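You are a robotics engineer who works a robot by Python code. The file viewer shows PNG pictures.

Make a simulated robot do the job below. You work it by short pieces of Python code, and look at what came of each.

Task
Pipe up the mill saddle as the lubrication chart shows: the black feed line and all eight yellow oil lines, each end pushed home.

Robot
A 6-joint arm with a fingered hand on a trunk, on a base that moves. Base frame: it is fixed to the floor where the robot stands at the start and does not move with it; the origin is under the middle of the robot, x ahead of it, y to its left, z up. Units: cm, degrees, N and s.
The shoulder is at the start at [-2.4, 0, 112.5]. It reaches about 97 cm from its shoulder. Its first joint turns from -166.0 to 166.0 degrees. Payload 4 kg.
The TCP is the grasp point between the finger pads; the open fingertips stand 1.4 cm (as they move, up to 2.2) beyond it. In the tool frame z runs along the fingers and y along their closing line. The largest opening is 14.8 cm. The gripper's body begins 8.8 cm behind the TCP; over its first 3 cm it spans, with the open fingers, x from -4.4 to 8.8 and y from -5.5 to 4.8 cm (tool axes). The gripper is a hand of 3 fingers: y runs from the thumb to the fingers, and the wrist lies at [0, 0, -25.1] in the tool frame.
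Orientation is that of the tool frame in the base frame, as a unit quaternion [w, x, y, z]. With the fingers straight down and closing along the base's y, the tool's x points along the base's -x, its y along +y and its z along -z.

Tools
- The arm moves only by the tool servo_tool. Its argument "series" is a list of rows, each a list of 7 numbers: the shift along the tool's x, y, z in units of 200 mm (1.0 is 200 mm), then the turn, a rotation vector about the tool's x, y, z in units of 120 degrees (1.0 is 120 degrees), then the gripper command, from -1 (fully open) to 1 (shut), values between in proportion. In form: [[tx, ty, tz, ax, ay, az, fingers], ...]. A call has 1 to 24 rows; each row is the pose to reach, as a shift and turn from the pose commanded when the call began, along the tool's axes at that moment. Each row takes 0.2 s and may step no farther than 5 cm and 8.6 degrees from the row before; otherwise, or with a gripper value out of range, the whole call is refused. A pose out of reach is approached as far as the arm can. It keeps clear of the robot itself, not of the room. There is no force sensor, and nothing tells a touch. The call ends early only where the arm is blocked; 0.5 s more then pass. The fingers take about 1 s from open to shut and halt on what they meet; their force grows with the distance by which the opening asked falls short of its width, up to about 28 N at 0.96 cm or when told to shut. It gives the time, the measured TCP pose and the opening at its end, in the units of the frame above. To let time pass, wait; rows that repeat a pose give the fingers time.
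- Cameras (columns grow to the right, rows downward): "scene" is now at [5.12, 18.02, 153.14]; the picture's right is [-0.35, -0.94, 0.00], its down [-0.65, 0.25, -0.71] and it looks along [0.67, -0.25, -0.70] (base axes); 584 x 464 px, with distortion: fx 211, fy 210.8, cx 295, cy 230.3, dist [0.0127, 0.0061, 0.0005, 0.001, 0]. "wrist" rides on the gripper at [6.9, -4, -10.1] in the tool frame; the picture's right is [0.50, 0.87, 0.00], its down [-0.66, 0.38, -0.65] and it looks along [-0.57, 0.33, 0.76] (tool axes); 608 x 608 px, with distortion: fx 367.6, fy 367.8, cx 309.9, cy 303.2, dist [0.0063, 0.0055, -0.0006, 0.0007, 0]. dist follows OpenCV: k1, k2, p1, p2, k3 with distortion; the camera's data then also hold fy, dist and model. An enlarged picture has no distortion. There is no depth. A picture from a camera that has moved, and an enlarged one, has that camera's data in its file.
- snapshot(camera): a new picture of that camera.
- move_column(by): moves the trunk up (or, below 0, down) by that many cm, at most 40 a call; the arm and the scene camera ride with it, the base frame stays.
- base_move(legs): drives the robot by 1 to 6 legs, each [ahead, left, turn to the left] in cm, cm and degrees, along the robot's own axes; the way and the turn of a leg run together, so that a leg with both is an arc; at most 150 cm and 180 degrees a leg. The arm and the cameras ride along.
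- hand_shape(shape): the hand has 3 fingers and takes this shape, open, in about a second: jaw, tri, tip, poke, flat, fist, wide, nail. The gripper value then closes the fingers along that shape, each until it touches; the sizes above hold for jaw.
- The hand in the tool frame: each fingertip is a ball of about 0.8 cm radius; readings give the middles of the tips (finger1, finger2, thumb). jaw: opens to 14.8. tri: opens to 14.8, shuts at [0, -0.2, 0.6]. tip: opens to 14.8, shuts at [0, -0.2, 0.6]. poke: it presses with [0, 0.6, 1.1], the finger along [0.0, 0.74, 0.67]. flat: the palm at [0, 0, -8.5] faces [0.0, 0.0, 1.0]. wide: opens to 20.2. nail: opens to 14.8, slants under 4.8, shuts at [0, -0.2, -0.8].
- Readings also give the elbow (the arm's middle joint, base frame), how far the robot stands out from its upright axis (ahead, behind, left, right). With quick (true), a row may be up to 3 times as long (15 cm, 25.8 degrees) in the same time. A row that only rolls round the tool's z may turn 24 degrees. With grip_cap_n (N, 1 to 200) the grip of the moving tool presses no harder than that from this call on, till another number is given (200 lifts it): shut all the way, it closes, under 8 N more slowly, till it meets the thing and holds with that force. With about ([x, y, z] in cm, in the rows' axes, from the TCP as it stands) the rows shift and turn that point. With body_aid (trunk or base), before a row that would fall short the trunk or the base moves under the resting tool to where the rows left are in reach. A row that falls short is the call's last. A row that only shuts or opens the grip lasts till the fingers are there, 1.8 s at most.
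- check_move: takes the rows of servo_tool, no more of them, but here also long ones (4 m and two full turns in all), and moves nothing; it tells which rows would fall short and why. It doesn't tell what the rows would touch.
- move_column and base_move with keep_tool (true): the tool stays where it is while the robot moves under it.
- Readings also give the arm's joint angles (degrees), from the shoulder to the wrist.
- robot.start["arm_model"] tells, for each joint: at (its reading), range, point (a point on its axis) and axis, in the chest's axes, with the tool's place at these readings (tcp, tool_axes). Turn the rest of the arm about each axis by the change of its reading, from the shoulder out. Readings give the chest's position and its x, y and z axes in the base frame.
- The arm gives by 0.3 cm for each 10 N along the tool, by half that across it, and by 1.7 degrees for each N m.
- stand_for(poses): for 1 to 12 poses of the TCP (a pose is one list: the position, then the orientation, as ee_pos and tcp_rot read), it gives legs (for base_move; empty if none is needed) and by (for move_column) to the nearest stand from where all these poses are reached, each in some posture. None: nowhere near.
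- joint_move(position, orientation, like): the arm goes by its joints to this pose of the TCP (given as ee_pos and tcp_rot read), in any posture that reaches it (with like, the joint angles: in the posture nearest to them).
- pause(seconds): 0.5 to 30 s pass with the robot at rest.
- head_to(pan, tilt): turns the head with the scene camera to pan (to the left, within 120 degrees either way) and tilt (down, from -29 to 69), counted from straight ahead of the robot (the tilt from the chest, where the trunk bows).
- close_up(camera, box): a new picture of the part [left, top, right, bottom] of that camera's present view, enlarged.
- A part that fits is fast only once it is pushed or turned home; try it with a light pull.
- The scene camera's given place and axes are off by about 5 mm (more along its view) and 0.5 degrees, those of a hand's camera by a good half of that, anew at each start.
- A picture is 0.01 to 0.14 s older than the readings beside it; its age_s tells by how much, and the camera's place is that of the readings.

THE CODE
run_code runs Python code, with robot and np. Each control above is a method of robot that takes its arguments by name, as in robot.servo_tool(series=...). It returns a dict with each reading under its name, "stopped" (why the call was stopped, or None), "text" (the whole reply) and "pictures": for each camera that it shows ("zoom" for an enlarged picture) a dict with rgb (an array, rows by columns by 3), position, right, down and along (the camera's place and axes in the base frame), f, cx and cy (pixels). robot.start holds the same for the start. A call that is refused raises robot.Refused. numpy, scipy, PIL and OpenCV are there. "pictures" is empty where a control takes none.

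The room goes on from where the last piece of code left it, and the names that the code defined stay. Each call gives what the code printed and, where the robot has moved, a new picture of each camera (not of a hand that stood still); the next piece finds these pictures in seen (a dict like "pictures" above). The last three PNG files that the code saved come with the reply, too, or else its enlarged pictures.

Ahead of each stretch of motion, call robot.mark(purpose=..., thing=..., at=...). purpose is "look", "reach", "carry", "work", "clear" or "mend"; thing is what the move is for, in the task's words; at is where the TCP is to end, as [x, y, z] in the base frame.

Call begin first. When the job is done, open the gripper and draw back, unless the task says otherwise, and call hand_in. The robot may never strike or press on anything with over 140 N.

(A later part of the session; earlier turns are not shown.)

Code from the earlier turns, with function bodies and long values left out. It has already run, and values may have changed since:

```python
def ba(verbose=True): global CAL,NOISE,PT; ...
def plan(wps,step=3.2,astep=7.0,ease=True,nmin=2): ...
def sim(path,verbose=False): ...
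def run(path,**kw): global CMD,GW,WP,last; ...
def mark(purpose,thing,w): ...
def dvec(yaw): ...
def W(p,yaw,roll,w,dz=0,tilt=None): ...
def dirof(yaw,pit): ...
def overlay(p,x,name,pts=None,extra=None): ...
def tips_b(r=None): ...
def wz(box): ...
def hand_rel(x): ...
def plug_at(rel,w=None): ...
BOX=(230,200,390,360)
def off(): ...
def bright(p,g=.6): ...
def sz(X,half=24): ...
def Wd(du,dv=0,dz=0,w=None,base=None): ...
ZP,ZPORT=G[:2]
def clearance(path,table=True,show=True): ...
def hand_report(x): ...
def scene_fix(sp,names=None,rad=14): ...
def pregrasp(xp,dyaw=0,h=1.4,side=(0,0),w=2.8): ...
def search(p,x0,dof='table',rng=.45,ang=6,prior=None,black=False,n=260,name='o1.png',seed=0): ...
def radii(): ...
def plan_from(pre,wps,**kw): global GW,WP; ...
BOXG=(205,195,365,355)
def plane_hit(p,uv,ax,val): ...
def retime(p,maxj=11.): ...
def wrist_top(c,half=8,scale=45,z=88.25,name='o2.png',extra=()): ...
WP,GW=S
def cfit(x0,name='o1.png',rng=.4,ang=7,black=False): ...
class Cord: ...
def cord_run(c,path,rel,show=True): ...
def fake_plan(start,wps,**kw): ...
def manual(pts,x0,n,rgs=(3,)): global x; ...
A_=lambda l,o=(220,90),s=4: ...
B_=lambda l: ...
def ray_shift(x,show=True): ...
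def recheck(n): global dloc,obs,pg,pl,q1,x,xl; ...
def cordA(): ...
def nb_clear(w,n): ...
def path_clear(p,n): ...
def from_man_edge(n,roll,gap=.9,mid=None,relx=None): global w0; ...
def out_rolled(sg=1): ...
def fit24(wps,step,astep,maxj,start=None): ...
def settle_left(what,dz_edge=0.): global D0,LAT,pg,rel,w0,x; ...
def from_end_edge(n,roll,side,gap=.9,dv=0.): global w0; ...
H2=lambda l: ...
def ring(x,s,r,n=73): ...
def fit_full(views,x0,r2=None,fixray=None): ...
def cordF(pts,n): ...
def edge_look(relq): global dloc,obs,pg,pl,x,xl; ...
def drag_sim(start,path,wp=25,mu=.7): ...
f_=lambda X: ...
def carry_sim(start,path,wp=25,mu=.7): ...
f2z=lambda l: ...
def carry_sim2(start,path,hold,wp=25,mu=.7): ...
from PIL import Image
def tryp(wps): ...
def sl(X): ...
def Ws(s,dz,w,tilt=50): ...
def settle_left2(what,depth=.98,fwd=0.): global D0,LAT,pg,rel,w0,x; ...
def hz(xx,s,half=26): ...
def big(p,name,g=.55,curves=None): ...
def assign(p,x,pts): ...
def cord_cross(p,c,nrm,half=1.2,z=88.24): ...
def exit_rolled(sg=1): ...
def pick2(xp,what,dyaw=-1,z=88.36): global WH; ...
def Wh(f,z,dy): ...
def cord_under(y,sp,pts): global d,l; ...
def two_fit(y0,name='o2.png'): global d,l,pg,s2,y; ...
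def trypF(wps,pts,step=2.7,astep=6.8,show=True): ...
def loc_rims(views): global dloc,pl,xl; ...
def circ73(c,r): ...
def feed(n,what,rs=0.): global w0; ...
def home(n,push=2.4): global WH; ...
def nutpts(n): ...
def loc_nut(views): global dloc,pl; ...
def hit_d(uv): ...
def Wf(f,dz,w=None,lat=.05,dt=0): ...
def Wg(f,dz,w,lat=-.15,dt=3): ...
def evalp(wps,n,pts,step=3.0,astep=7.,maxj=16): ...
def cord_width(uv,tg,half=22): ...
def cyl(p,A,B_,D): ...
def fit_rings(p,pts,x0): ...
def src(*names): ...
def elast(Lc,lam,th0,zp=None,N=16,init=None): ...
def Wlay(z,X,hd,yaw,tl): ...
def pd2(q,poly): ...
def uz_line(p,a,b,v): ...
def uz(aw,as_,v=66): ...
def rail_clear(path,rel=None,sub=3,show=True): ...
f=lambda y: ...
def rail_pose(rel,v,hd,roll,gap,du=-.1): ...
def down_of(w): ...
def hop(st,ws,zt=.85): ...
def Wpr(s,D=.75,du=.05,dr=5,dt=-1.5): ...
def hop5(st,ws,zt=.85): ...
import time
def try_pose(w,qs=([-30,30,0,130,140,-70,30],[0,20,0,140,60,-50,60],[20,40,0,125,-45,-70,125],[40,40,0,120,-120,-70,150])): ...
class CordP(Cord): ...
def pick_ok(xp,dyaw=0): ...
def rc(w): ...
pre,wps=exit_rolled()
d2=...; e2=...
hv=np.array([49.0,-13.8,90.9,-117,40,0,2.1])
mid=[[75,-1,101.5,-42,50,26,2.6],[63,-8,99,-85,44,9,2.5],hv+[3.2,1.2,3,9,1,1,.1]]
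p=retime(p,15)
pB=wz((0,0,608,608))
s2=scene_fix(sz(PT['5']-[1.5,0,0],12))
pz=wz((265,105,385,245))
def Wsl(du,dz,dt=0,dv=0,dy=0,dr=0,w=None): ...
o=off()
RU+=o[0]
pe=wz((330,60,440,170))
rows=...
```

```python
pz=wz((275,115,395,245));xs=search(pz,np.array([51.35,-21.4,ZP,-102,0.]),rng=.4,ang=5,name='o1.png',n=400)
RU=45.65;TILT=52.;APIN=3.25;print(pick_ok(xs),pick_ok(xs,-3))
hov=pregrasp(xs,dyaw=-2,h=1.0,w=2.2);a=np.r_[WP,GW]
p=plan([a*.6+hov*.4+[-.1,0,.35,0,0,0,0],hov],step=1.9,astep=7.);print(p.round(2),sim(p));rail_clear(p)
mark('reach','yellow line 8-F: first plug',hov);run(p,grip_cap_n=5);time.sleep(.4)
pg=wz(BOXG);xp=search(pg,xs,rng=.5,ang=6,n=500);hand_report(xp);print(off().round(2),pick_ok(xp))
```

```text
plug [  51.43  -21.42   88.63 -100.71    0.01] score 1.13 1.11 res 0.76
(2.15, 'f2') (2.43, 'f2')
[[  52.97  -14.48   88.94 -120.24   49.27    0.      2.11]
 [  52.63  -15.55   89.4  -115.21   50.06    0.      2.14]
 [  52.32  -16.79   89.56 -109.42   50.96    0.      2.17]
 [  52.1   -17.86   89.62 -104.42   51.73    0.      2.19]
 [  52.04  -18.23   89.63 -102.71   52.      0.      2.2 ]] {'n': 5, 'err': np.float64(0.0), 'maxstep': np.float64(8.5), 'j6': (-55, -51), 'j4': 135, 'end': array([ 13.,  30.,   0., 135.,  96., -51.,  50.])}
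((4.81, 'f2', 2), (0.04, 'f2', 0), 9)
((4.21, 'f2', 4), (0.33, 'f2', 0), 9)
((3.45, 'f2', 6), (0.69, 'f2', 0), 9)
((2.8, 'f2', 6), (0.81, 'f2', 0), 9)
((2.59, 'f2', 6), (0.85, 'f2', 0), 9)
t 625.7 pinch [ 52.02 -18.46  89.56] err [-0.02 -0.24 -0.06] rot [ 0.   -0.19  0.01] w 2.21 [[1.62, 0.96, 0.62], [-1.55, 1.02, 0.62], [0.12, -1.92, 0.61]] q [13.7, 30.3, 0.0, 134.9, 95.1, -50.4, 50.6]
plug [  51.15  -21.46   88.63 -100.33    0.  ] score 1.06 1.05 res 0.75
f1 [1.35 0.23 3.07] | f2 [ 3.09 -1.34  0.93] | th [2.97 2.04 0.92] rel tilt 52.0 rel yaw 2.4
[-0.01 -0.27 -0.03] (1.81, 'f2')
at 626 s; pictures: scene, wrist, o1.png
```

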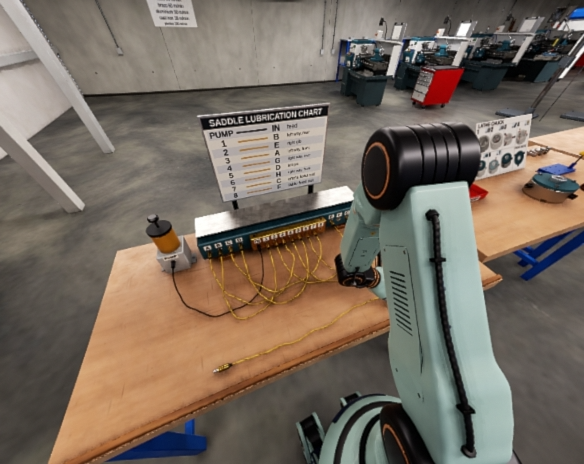

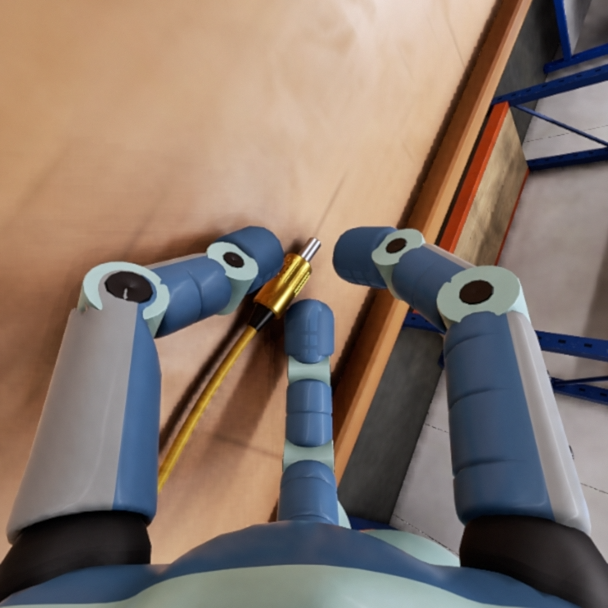

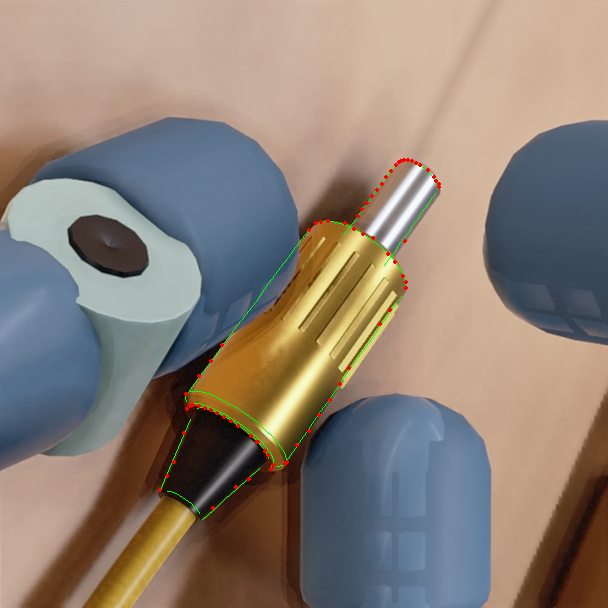

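```python
CAP=5;APIN=3.33;WH=1.0;o=off()*np.array([.6,.8,0]);gp=xp[:3]-APIN*dvec(xp[3])-o;gp[2]=88.45;yaw=xp[3]-.5
mark('reach','yellow line 8-F: first plug',W(gp,yaw,0,WH))
run([W(gp,yaw,0,2.1,.6),W(gp,yaw,0,2.0,.2),W(gp,yaw,0,WH,.05),W(gp,yaw,0,WH,0)],grip_cap_n=CAP);print(radii(),tips_b().round(2).tolist());time.sleep(.2)
pg=wz(BOXG);x=search(pg,xp,rng=.3,ang=5,n=400);hand_report(x)
pB=wz((0,0,608,608));pe=wz((395,20,515,140));big(pe,'o2.png',.8)
```

```text
t 626.9 pinch [ 51.79 -18.15  88.7 ] err [ 0.04 -0.18  0.25] rot [ 0.04 -0.27 -0.12] w 1.32 [[0.58, 0.38, 0.28], [-1.02, 0.97, 0.51], [0.0, -1.18, 0.49]] q [13.2, 31.6, 0.0, 136.2, 91.6, -50.2, 54.2]
[0.69 1.41 1.18] [[51.6, -18.89, 90.11], [50.41, -18.16, 89.11], [52.77, -18.48, 88.98]]
plug [ 51.26 -21.4   88.63 -96.4   -0.  ] score 0.88 0.87 res 0.74
f1 [2.53 0.07 1.48] | f2 [ 3.13 -1.2   0.48] | th [3.07 1.17 0.34] rel tilt 51.9 rel yaw 4.5
at 627 s; pictures: scene, wrist, o1.png, o2.png
```

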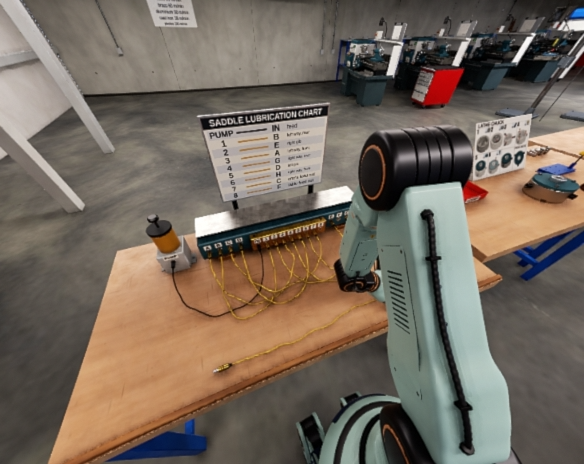

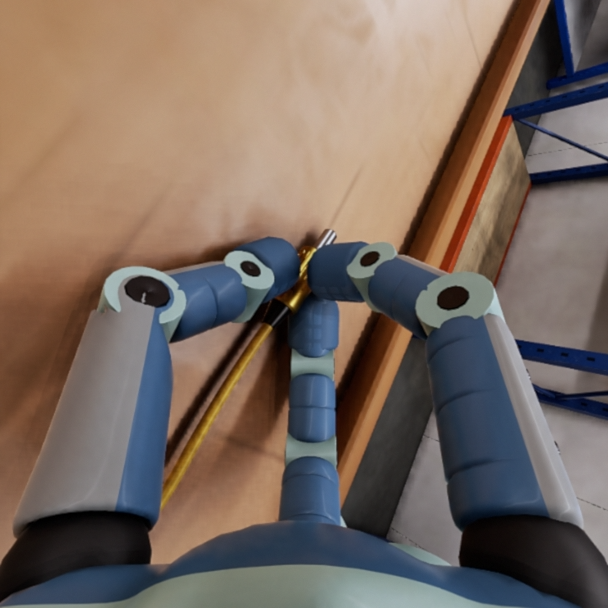

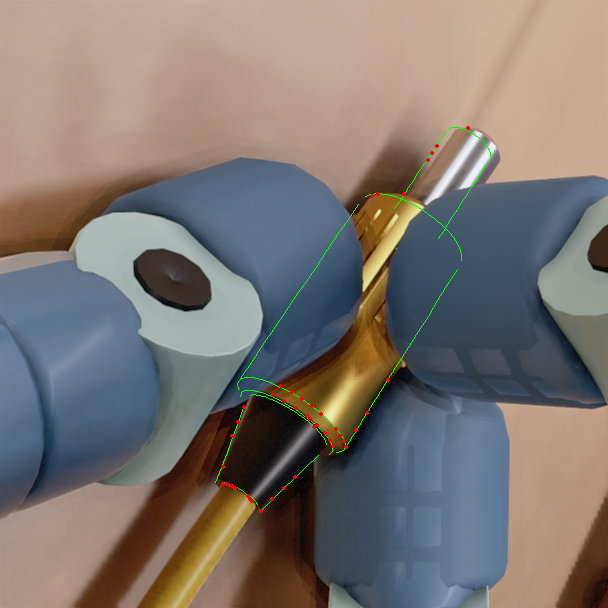

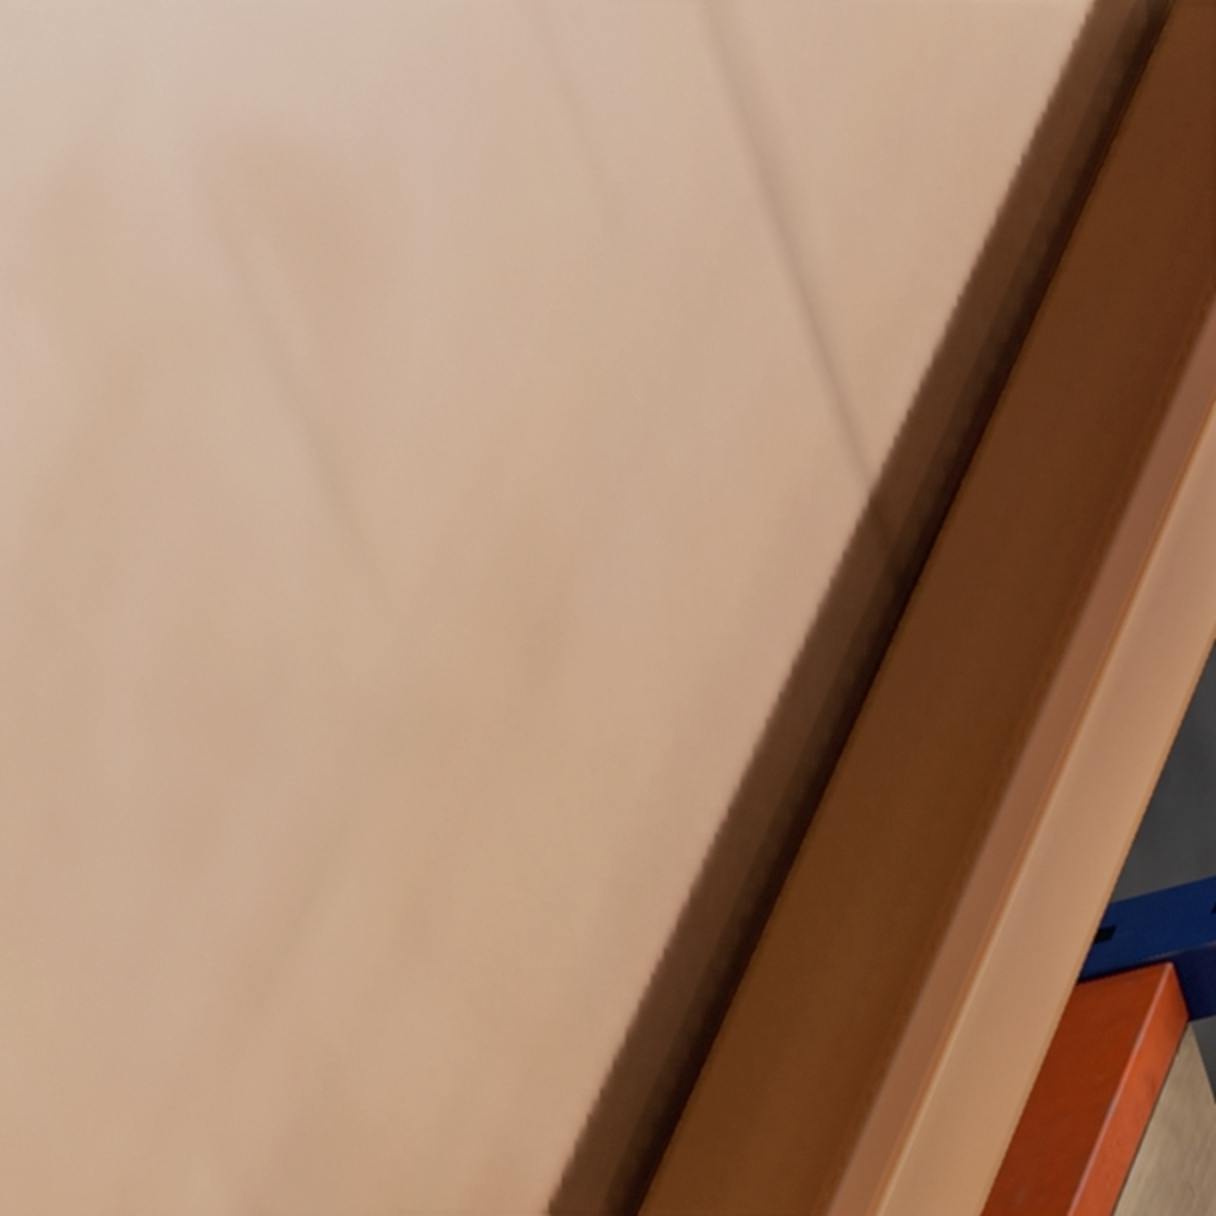

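```python
for nm_,pts,z_ in(('foot',[(1172,0),(645,1216)],88.2),('face top',[(1216,290),(828,1216)],89.33),('top in',[(1216,405),(880,1216)],89.62),('top out',[(1216,640),(985,1216)],89.62)):
    print(nm_,[plane_hit(pe,q,2,z_)[:2].round(2).tolist() for q in H2(pts)])
x=search(pg,np.r_[51.17,-21.42,ZP,-99,0],rng=.12,ang=2,n=500,name='o1.png');hand_report(x)
RU=45.55;relq=hand_rel(x);st=np.r_[WP,WH];ws=rail_pose(relq,-18.0,-99,-20,0.,du=-.05)
p=hop5(st,ws);print(p.round(2),sim(p));rail_clear(p,relq)
p4=hop(st,ws);print(p4.round(2));rail_clear(p4,relq)
```

```text
foot [[45.23, -44.47], [45.22, -33.07]]
face top [[45.07, -41.03], [45.1, -32.87]]
top in [[45.01, -39.85], [45.04, -32.84]]
top out [[44.01, -38.96], [44.02, -33.92]]
plug [ 51.26 -21.41  88.63 -96.37  -0.  ] score 0.87 0.87 res 0.58
f1 [2.54 0.07 1.48] | f2 [ 3.13 -1.2   0.48] | th [3.08 1.17 0.34] rel tilt 51.9 rel yaw 4.6
[[  51.69  -17.97   90.   -101.41   52.3    -3.8     1.  ]
 [  50.3   -17.97   91.02 -102.03   52.63   -7.9     1.  ]
 [  47.75  -17.96   91.17 -102.66   52.96  -12.      1.  ]
 [  45.88  -17.96   90.97 -103.26   53.28  -16.      1.  ]
 [  45.69  -17.96   90.27 -103.87   53.6   -20.      1.  ]] {'n': 5, 'err': np.float64(0.0), 'maxstep': np.float64(9.3), 'j6': (-56, -51), 'j4': 138, 'end': array([ 14.,  32.,   0., 135., 108., -56.,  29.])}
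((2.23, 'f2', 6), (0.3, 'th', 0), 5.11)
((2.51, 'f2', 2), (1.58, 'th', 1), 3.89)
((1.41, 'f2', 0), (2.12, 'th', 2), 1.68)
((1.04, 'f2', 0), (1.74, 'th', 2), 0.69)
((0.42, 'f2', 0), (0.85, 'th', 2), -0.0)
[[  51.75  -17.97   90.35 -101.44   52.32   -4.      1.  ]
 [  49.33  -17.96   91.12 -102.35   52.8   -10.      1.  ]
 [  46.    -17.96   90.97 -103.26   53.28  -16.      1.  ]
 [  45.69  -17.96   90.27 -103.87   53.6   -20.      1.  ]]
((2.29, 'f2', 6), (0.41, 'th', 0), 5.17)
((1.99, 'f2', 2), (1.81, 'th', 1), 3.01)
((1.04, 'f2', 0), (1.74, 'th', 2), 0.69)
((0.42, 'f2', 0), (0.85, 'th', 2), -0.0)
at 627 s; pictures: o1.png
```

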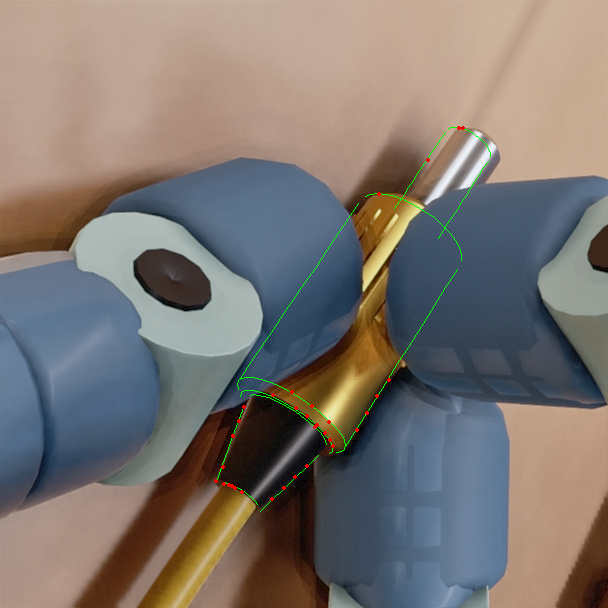

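```python
pz=hz(x,2.3,54);big(pz,'o1.png',.6)
```

```text
at 627 s; pictures: o1.png
```

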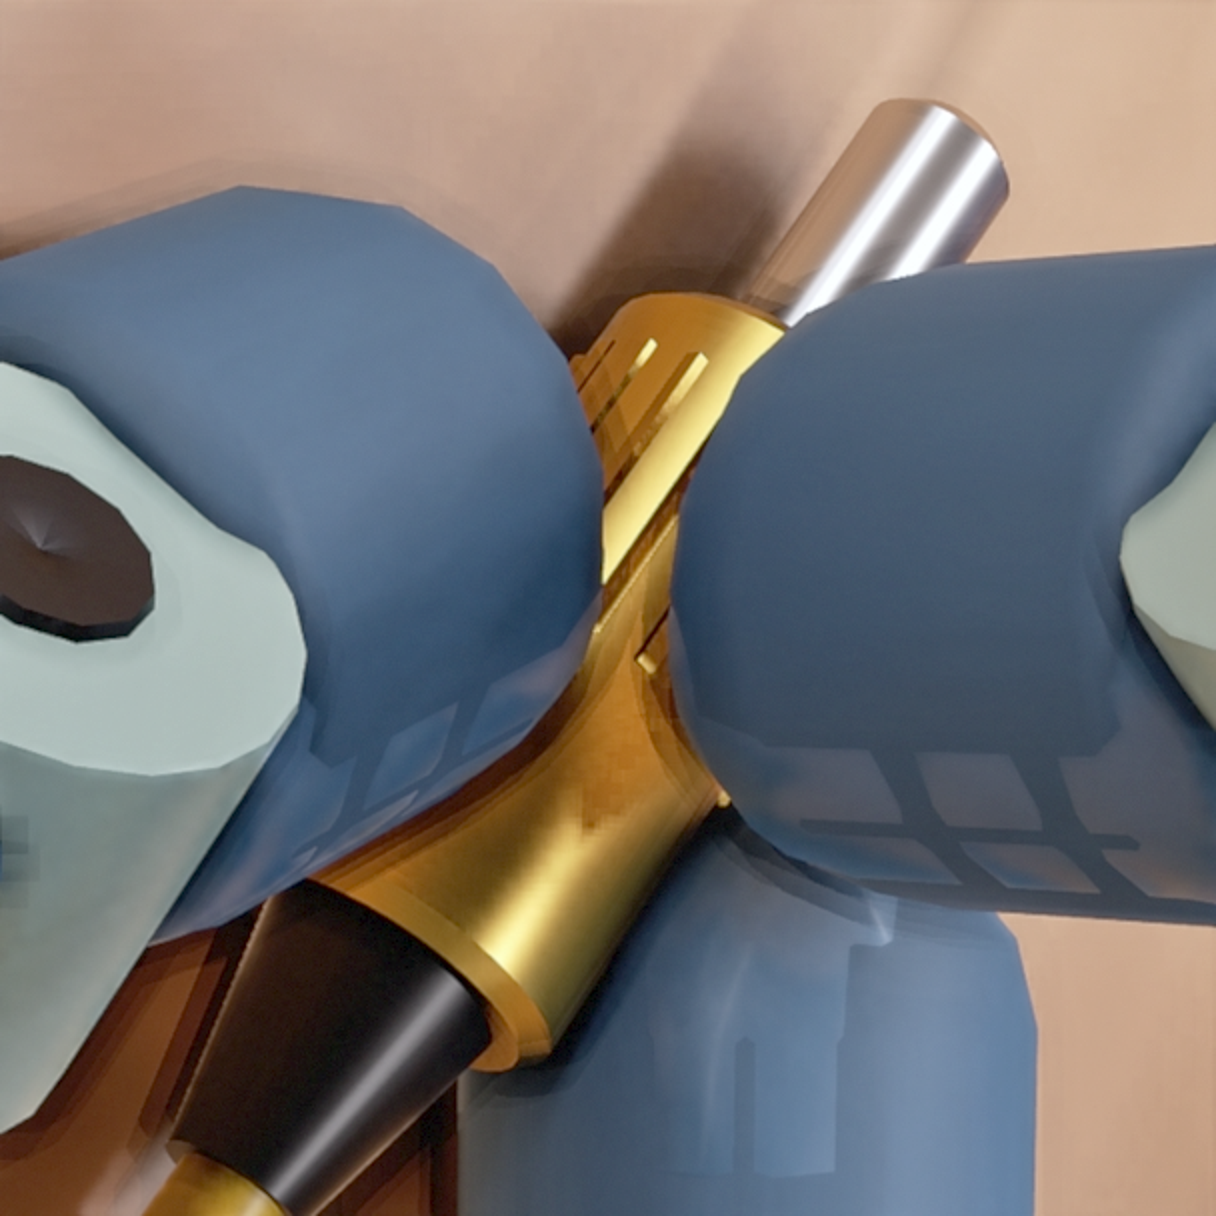

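```python
vr=assign(pz,x,[('end',[(882,103),(905,98),(935,103),(965,118),(992,143),(1007,175)]),('tip',[(850,145),(800,218),(750,290)]),('tip',[(1003,203),(968,258)]),('front',[(630,302),(660,293),(700,293),(745,305),(785,327)]),
 ('ch1',[(365,872),(420,897),(470,932),(515,975),(543,1015),(551,1045)]),('ch2',[(330,887),(385,915),(440,952),(485,995),(512,1035),(516,1060)]),('body',[(712,810),(640,915),(562,1035)]),('boot',[(485,1050),(400,1125),(310,1208)]),('boot',[(262,910),(220,1020),(175,1135)])])
xm=fit_full([(pz,vr)],x);hand_report(xm);ray_shift(xm)
x=xm.copy();RU=45.5;relq=hand_rel(x);st=np.r_[WP,WH];ws=rail_pose(relq,-18.0,-100,-20,0.,du=-.05)
p=hop5(st,ws);print(p.round(2),sim(p));rail_clear(p,relq)
```

```text
[ 51.286 -21.371  88.828 -97.286   1.166   3.866   0.549] [0.039 0.036 0.047 0.413 0.539 0.008 0.01 ] 0.5
f1 [2.47 0.   1.33] | f2 [ 3.07 -1.27  0.34] | th [3.05 1.1  0.21] rel tilt 50.8 rel yaw 3.7
ray shift 0.08 [1.4  1.3  1.18] ray [-0.58 -0.32 -0.75]
[[  51.69  -17.97   90.   -101.41   52.02   -3.8     1.  ]
 [  50.26  -17.97   90.92 -102.04   52.04   -7.9     1.  ]
 [  47.64  -17.97   91.07 -102.67   52.06  -12.      1.  ]
 [  45.71  -17.97   90.87 -103.29   52.08  -16.      1.  ]
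 [  45.53  -17.97   90.17 -103.9    52.09  -20.      1.  ]] {'n': 5, 'err': np.float64(0.0), 'maxstep': np.float64(9.6), 'j6': (-55, -51), 'j4': 138, 'end': array([ 15.,  31.,   0., 135., 108., -55.,  27.])}
((2.28, 'f2', 6), (0.3, 'th', 0), 5.23)
((2.46, 'f2', 2), (1.55, 'th', 1), 3.98)
((1.3, 'f2', 0), (2.05, 'th', 2), 1.71)
((0.94, 'f2', 0), (1.67, 'th', 2), 0.7)
((0.32, 'f2', 0), (0.79, 'th', 2), 0.0)
at 627 s; pictures: none, as the robot has not moved
```

```python
ws[2]+=.04;p=hop5(st,ws)
mark('carry','yellow line 8-F: first plug, on to the rail',ws);run(p,grip_cap_n=5);print(radii(),tips_b().round(2).tolist())
pg=wz(BOXG);x=cfit(plug_at(relq),rng=.35,ang=6)
```

```text
t 628.3 pinch [ 45.48 -18.07  90.27] err [-0.05 -0.1   0.06] rot [-0.17 -0.08  0.06] w 1.22 [[0.79, 0.47, 0.38], [-1.17, 0.82, 0.48], [0.0, -1.32, 0.66]] q [15.6, 30.9, 0.0, 135.6, 108.0, -54.6, 27.4]
[0.92 1.43 1.32] [[45.74, -19.14, 91.71], [44.36, -17.92, 90.96], [46.51, -18.56, 89.98]]
plug [  44.61  -21.25   90.29 -103.73   -0.  ] score 1.0 0.98 res 0.51
centred [  44.63  -21.25   90.3  -103.73   -0.  ]
f1 [2.31 0.06 1.52] | f2 [ 3.17 -1.22  0.26] | th [3.06 1.22 0.1 ] rel tilt 52.2 rel yaw 0.2
at 628 s; pictures: scene, wrist, o1.png
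```

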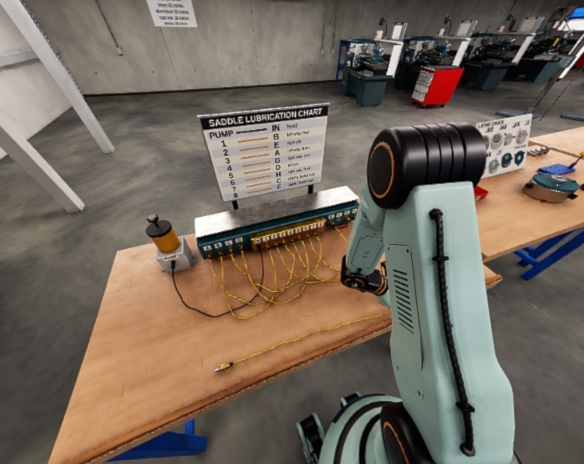

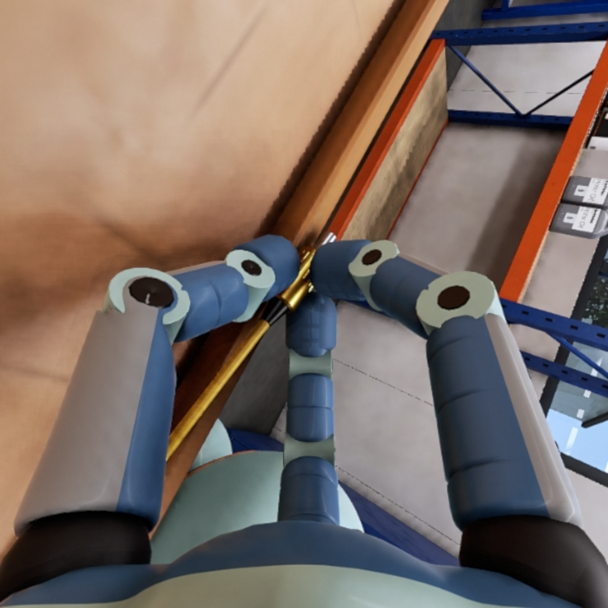

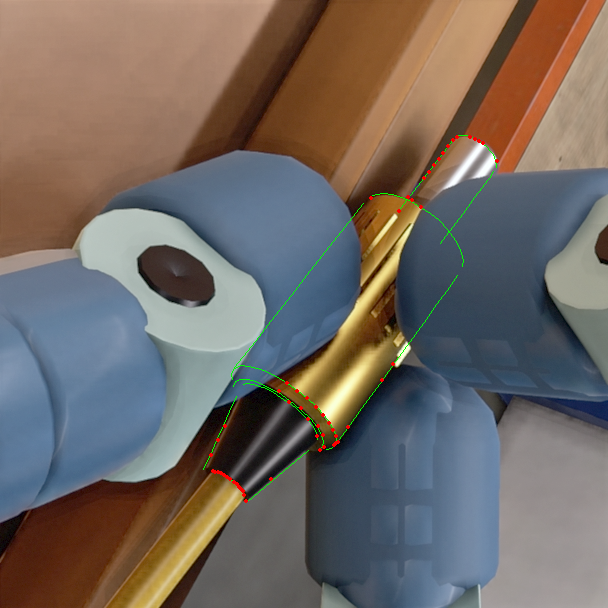

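```python
w0=np.r_[WP,WH]
rows=np.array([Wpr(s,D=.68,du=.1,dr=-7,dt=-2.5)+[.04*s,.18*s,0,0,0,0,0] for s in(.35,.7,1)]);rail_clear(rows);print(sim(rows))
mark('work','yellow line 8-F: settle plug in the grip',rows[-1]);run(rows,grip_cap_n=1);print(radii(),tips_b().round(2).tolist());time.sleep(.5)
pg=wz(BOXG);x=cfit(x+[.15,0,-.05,0,0],rng=.3,ang=7);print(hand_rel(x));pz=hz(x,2.8,52);big(pz,'o2.png',.55)
```

```text
((0.19, 'f2', 0), (0.47, 'th', 2), 9)
((0.01, 'f2', 0), (0.12, 'th', 2), 9)
((-0.19, 'f2', 0), (-0.1, 'th', 2), 9)
{'n': 3, 'err': np.float64(0.0), 'maxstep': np.float64(5.3), 'j6': (-56, -55), 'j4': 134, 'end': array([ 16.,  33.,   0., 131., 115., -56.,  16.])}
t 629.4 pinch [ 45.7  -18.01  89.64] err [ 0.04 -0.22  0.11] rot [-0.23  0.    0.17] w 1.41 [[1.13, 0.76, 0.49], [-1.27, 1.04, 0.64], [0.04, -1.29, 0.56]] q [16.2, 33.1, 0.0, 130.9, 114.9, -56.2, 15.6]
[1.36 1.64 1.29] [[46.06, -19.54, 91.25], [44.39, -17.96, 90.49], [46.73, -18.45, 89.31]]
plug [  44.71  -21.44   90.1  -108.64   -1.31] score 0.99 1.01 res 0.53
centred [  44.59  -21.47   90.04 -108.64   -1.31]
f1 [2.33 0.16 1.38] | f2 [ 3.28 -1.34 -0.27] | th [ 3.53  1.32 -0.24] rel tilt 53.2 rel yaw -3.7
(array([1.195, 1.141, 3.191]), array([0.486, 0.354, 0.799]))
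at 629 s; pictures: scene, wrist, o1.png, o2.png
```

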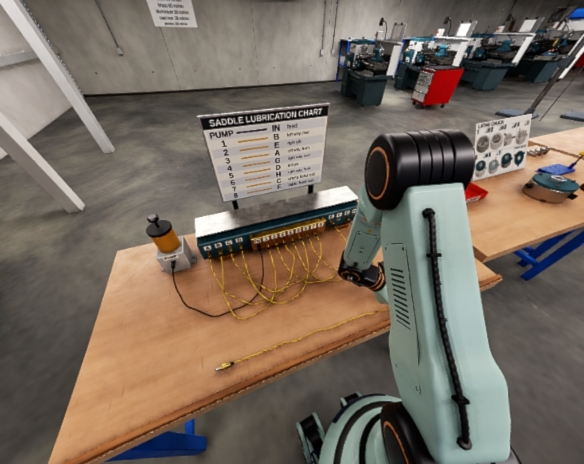

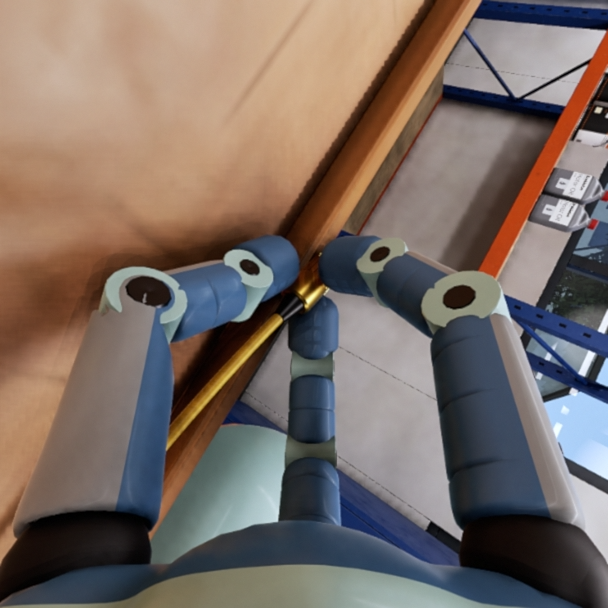

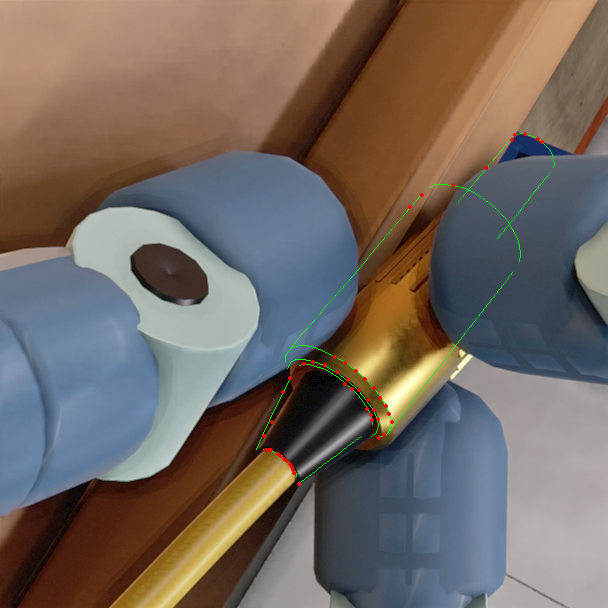

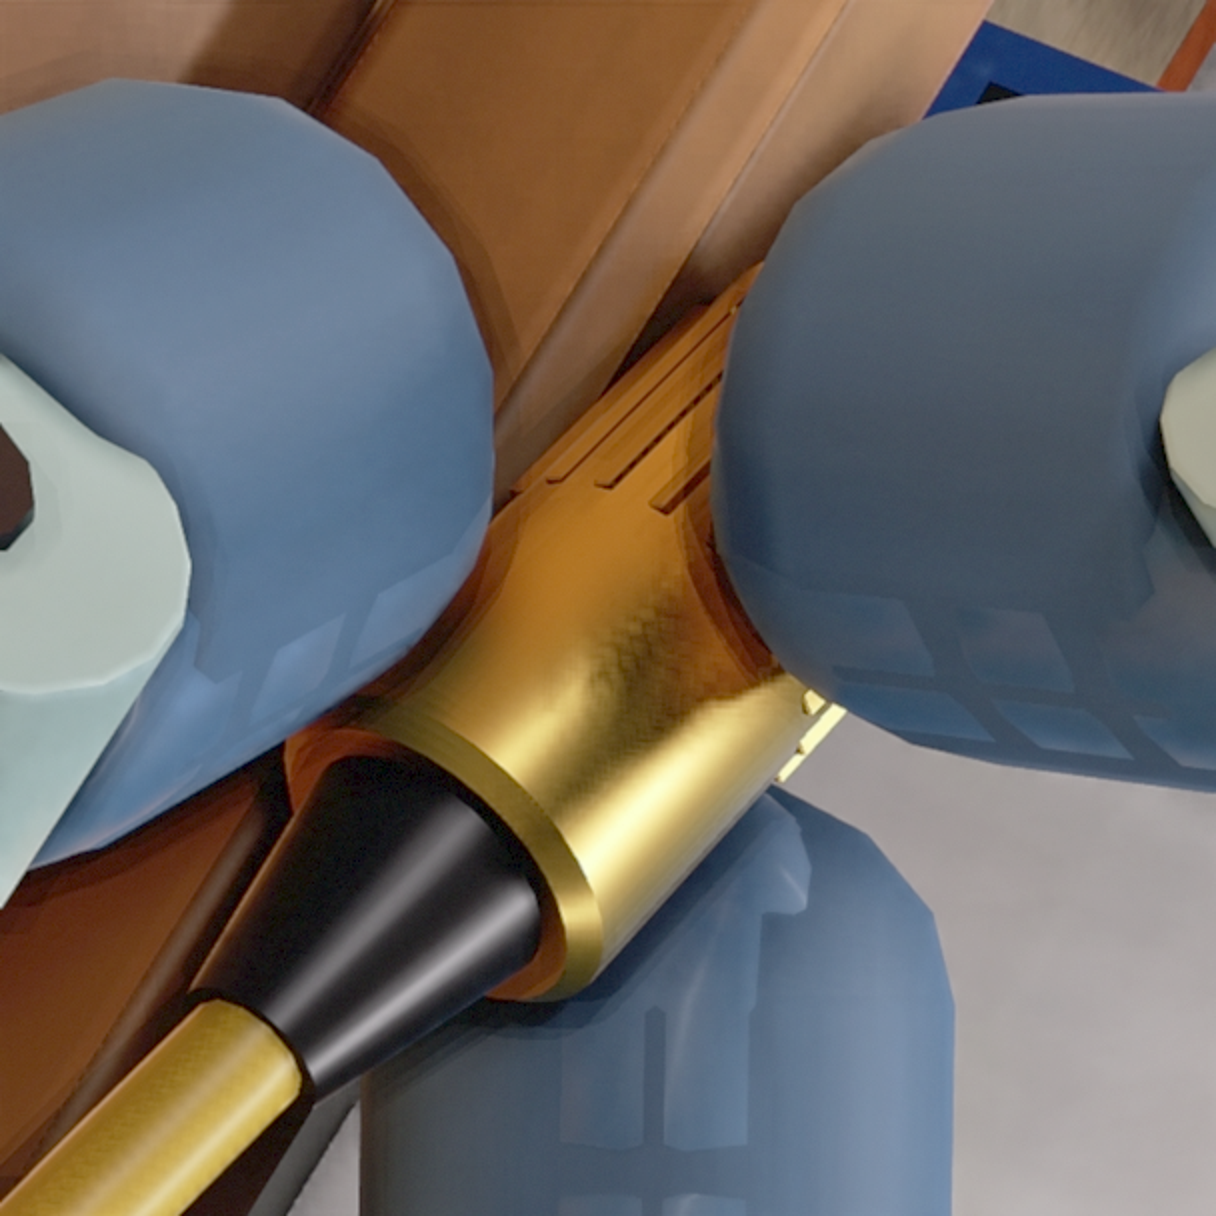

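```python
x0=np.r_[44.3,-21.1,90.2,-115,0]
vr=assign(pz,x0,[('ch1',[(385,708),(430,725),(480,758),(530,803),(572,860),(597,915),(602,955),(590,985),(287,755),(292,800)]),('ch2',[(320,733),(360,730),(410,748),(460,780),(510,828),(548,880),(567,930),(560,975),(535,997)]),
 ('body',[(610,965),(690,873),(772,785)]),('body',[(495,520),(742,272)]),('boot',[(530,960),(430,1027),(325,1095)]),('boot',[(330,772),(265,878),(200,980)])])
xm=fit_full([(pz,vr)],x0);hand_report(xm);ray_shift(xm);print((xm[:3]-3.2*dirof(*xm[3:])).round(2));overlay(bright(pg),xm,'o1.png')
```

```text
[  44.285  -21.25    90.256 -114.129    0.42     3.838    0.553] [0.123 0.022 0.062 0.761 0.444 0.008 0.007] 0.52
f1 [2.28 0.35 1.32] | f2 [ 3.04 -1.23 -0.34] | th [ 3.56  1.39 -0.32] rel tilt 54.2 rel yaw -9.3
ray shift -0.06 [1.31 1.32 1.41] ray [-0.89 -0.21 -0.41]
[ 45.59 -18.33  90.23]
at 629 s; pictures: o1.png
```

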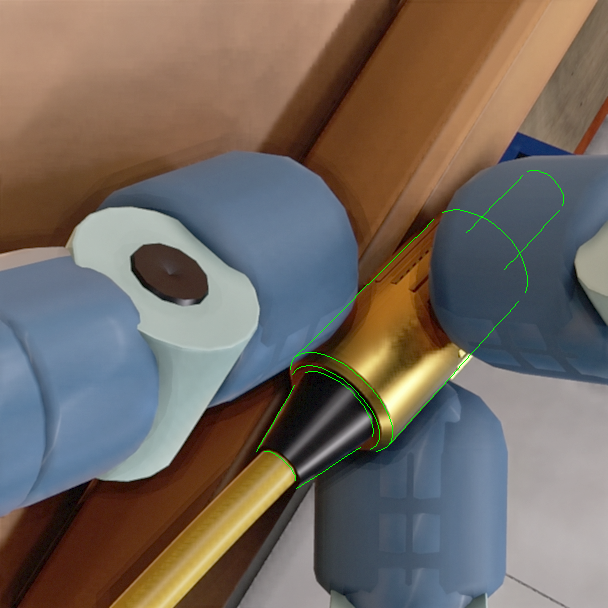

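```python
w0=np.r_[WP,WH];r1=Wd(0,0,.04);r1[3]-=8;rail_clear(np.array([r1]));print(sim([r1]))
run([r1],grip_cap_n=1);print(radii());time.sleep(.2);pg=wz(BOXG);x=cfit(xm,rng=.2,ang=4,name='o1.png');pz=hz(x,2.8,52);big(pz,'o2.png',.55)
```

```text
((-0.17, 'f2', 0), (-0.09, 'th', 2), 9)
{'n': 1, 'err': np.float64(0.0), 'maxstep': np.float64(8.4), 'j6': (-59, -59), 'j4': 126, 'end': array([ 18.,  35.,   0., 126., 123., -59.,  12.])}
t 630.1 pinch [ 45.76 -17.95  89.63] err [ 0.09 -0.15  0.06] rot [-0.29  0.3   0.05] w 1.31 [[1.19, 0.75, 0.58], [-1.2, 0.98, 0.5], [0.04, -1.29, 0.56]] q [17.8, 34.6, 0.0, 125.9, 123.2, -59.1, 12.2]
[1.41 1.55 1.29]
plug [  44.27  -21.27   90.36 -116.66    1.25] score 0.99 0.98 res 0.45
centred [  44.33  -21.26   90.39 -116.66    1.25]
f1 [2.16 0.19 1.06] | f2 [ 3.33 -1.31 -0.4 ] | th [ 3.53  1.27 -0.49] rel tilt 51.0 rel yaw -4.7
at 630 s; pictures: scene, wrist, o1.png, o2.png
```

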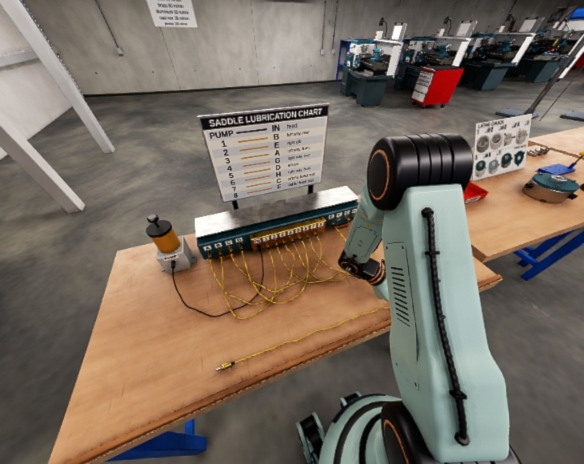

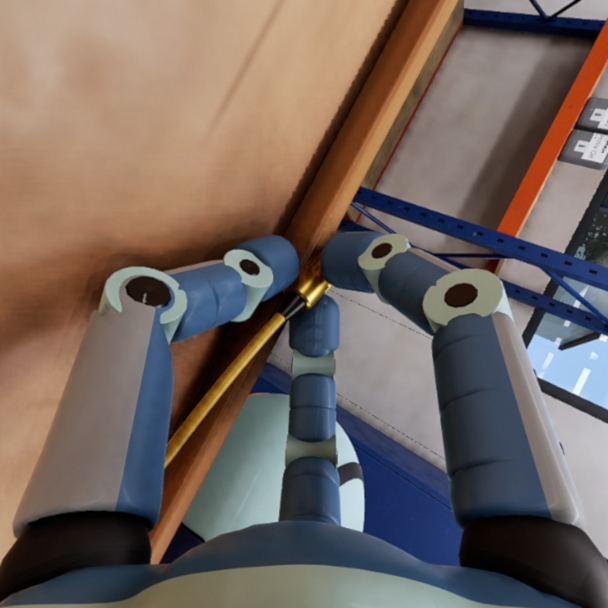

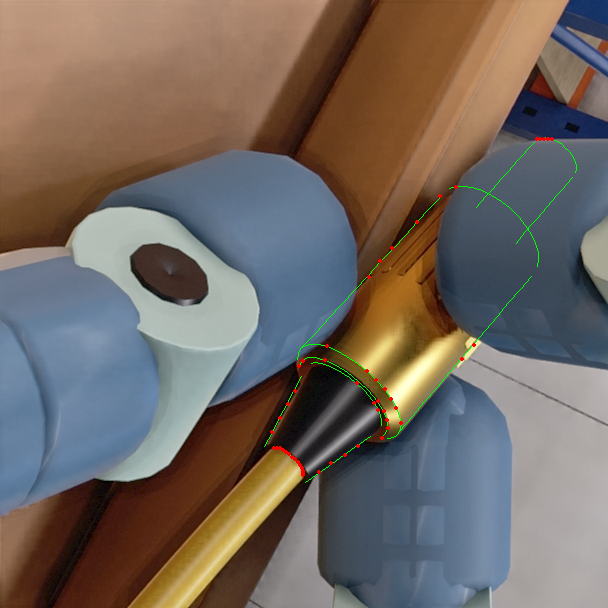

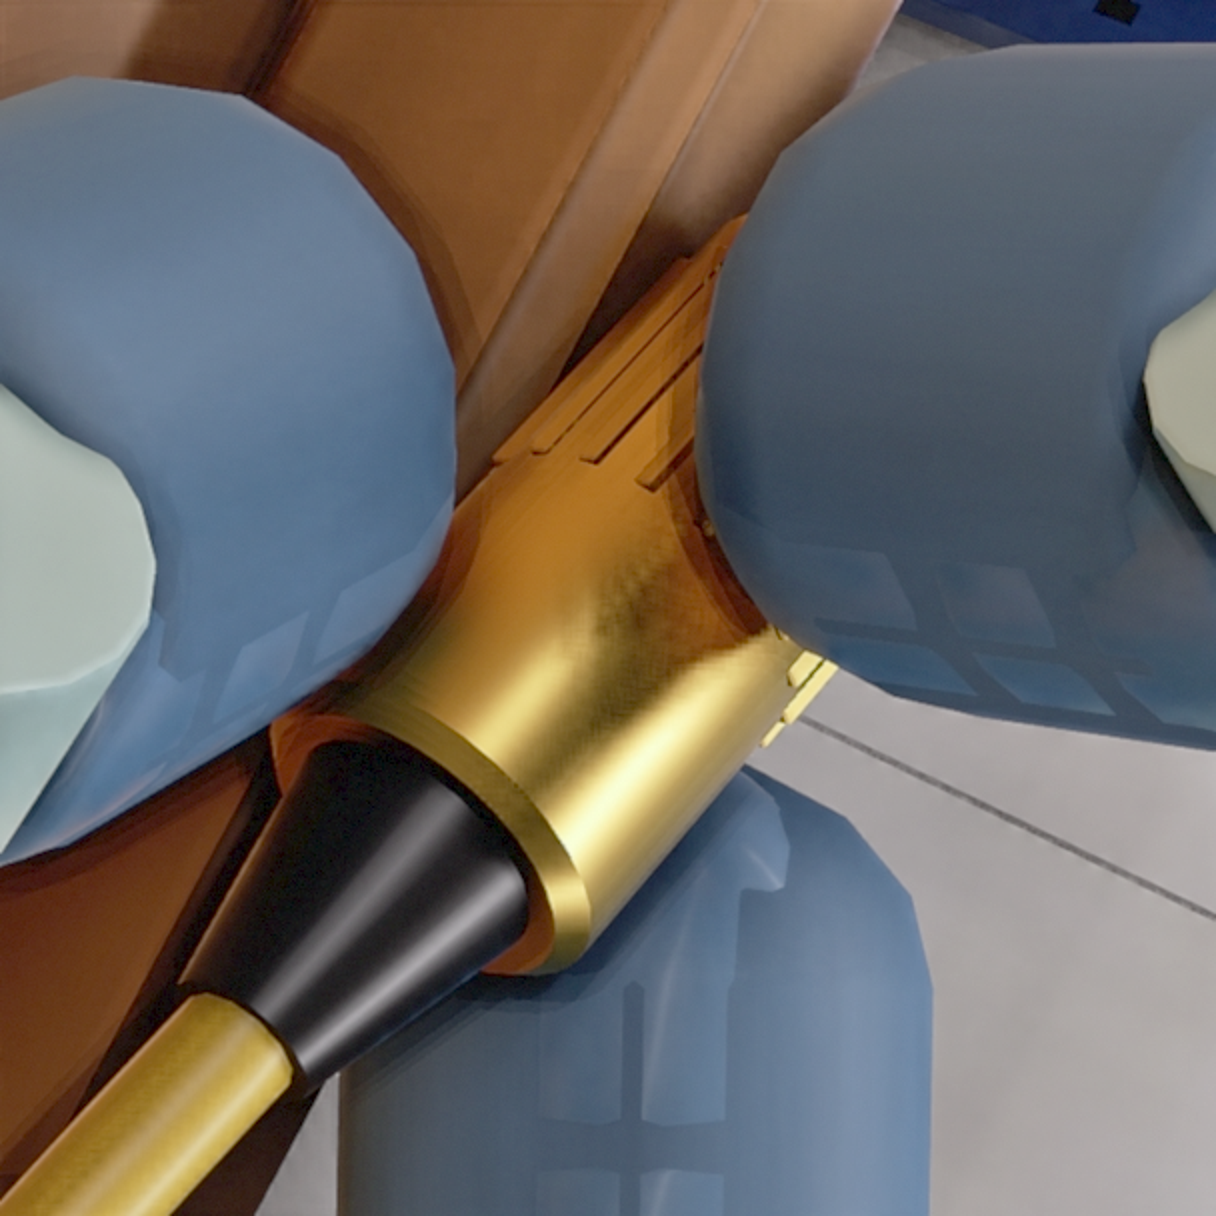

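```python
w0=np.r_[WP,.6];WH=.6;r3=Wd(.35,0,1.0);r3[5]+=2;r4=Wd(1.8,.3,2.3);r4[5]+=7;r4[3]+=3;r4[4]+=3
rows=np.array([Wd(0,0,.05),Wd(.08,0,.35),r3,r4]);rail_clear(rows)
mark('carry','yellow line 8-F: first plug',r4);run(rows,grip_cap_n=9);print(radii());time.sleep(.3)
pg=wz(BOX);x=cfit(plug_at((np.array([1.2,.8,3.2]),np.array([.45,.3,.84]))),rng=.35,ang=9);print(hand_rel(x));pz=hz(x,2.7,52);big(pz,'o2.png',.55)
```

```text
((-0.13, 'f2', 0), (-0.04, 'th', 2), 9)
((0.0, 'f2', 0), (0.09, 'th', 2), 9)
((0.41, 'f2', 0), (0.54, 'th', 2), 9)
((1.22, 'f2', 0), (1.51, 'th', 2), 9)
t 631.7 pinch [ 47.54 -17.67  91.94] err [ 0.07 -0.17  0.08] rot [ 0.   -0.32 -0.01] w 1.23 [[0.96, 0.38, 0.41], [-1.2, 0.83, 0.47], [0.04, -1.22, 0.55]] q [14.5, 29.9, 0.0, 129.7, 117.5, -58.5, 20.4]
[1.03 1.46 1.22]
plug [  46.36  -21.07   92.32 -110.62   -4.18] score 1.0 0.97 res 0.43
centred [  46.36  -21.07   92.32 -110.62   -4.18]
f1 [2.64 0.27 1.04] | f2 [ 3.48 -1.2  -0.37] | th [ 3.4   1.2  -0.38] rel tilt 57.0 rel yaw -0.2
(array([1.333, 0.914, 3.233]), array([0.47 , 0.276, 0.839]))
at 632 s; pictures: scene, wrist, o1.png, o2.png
```

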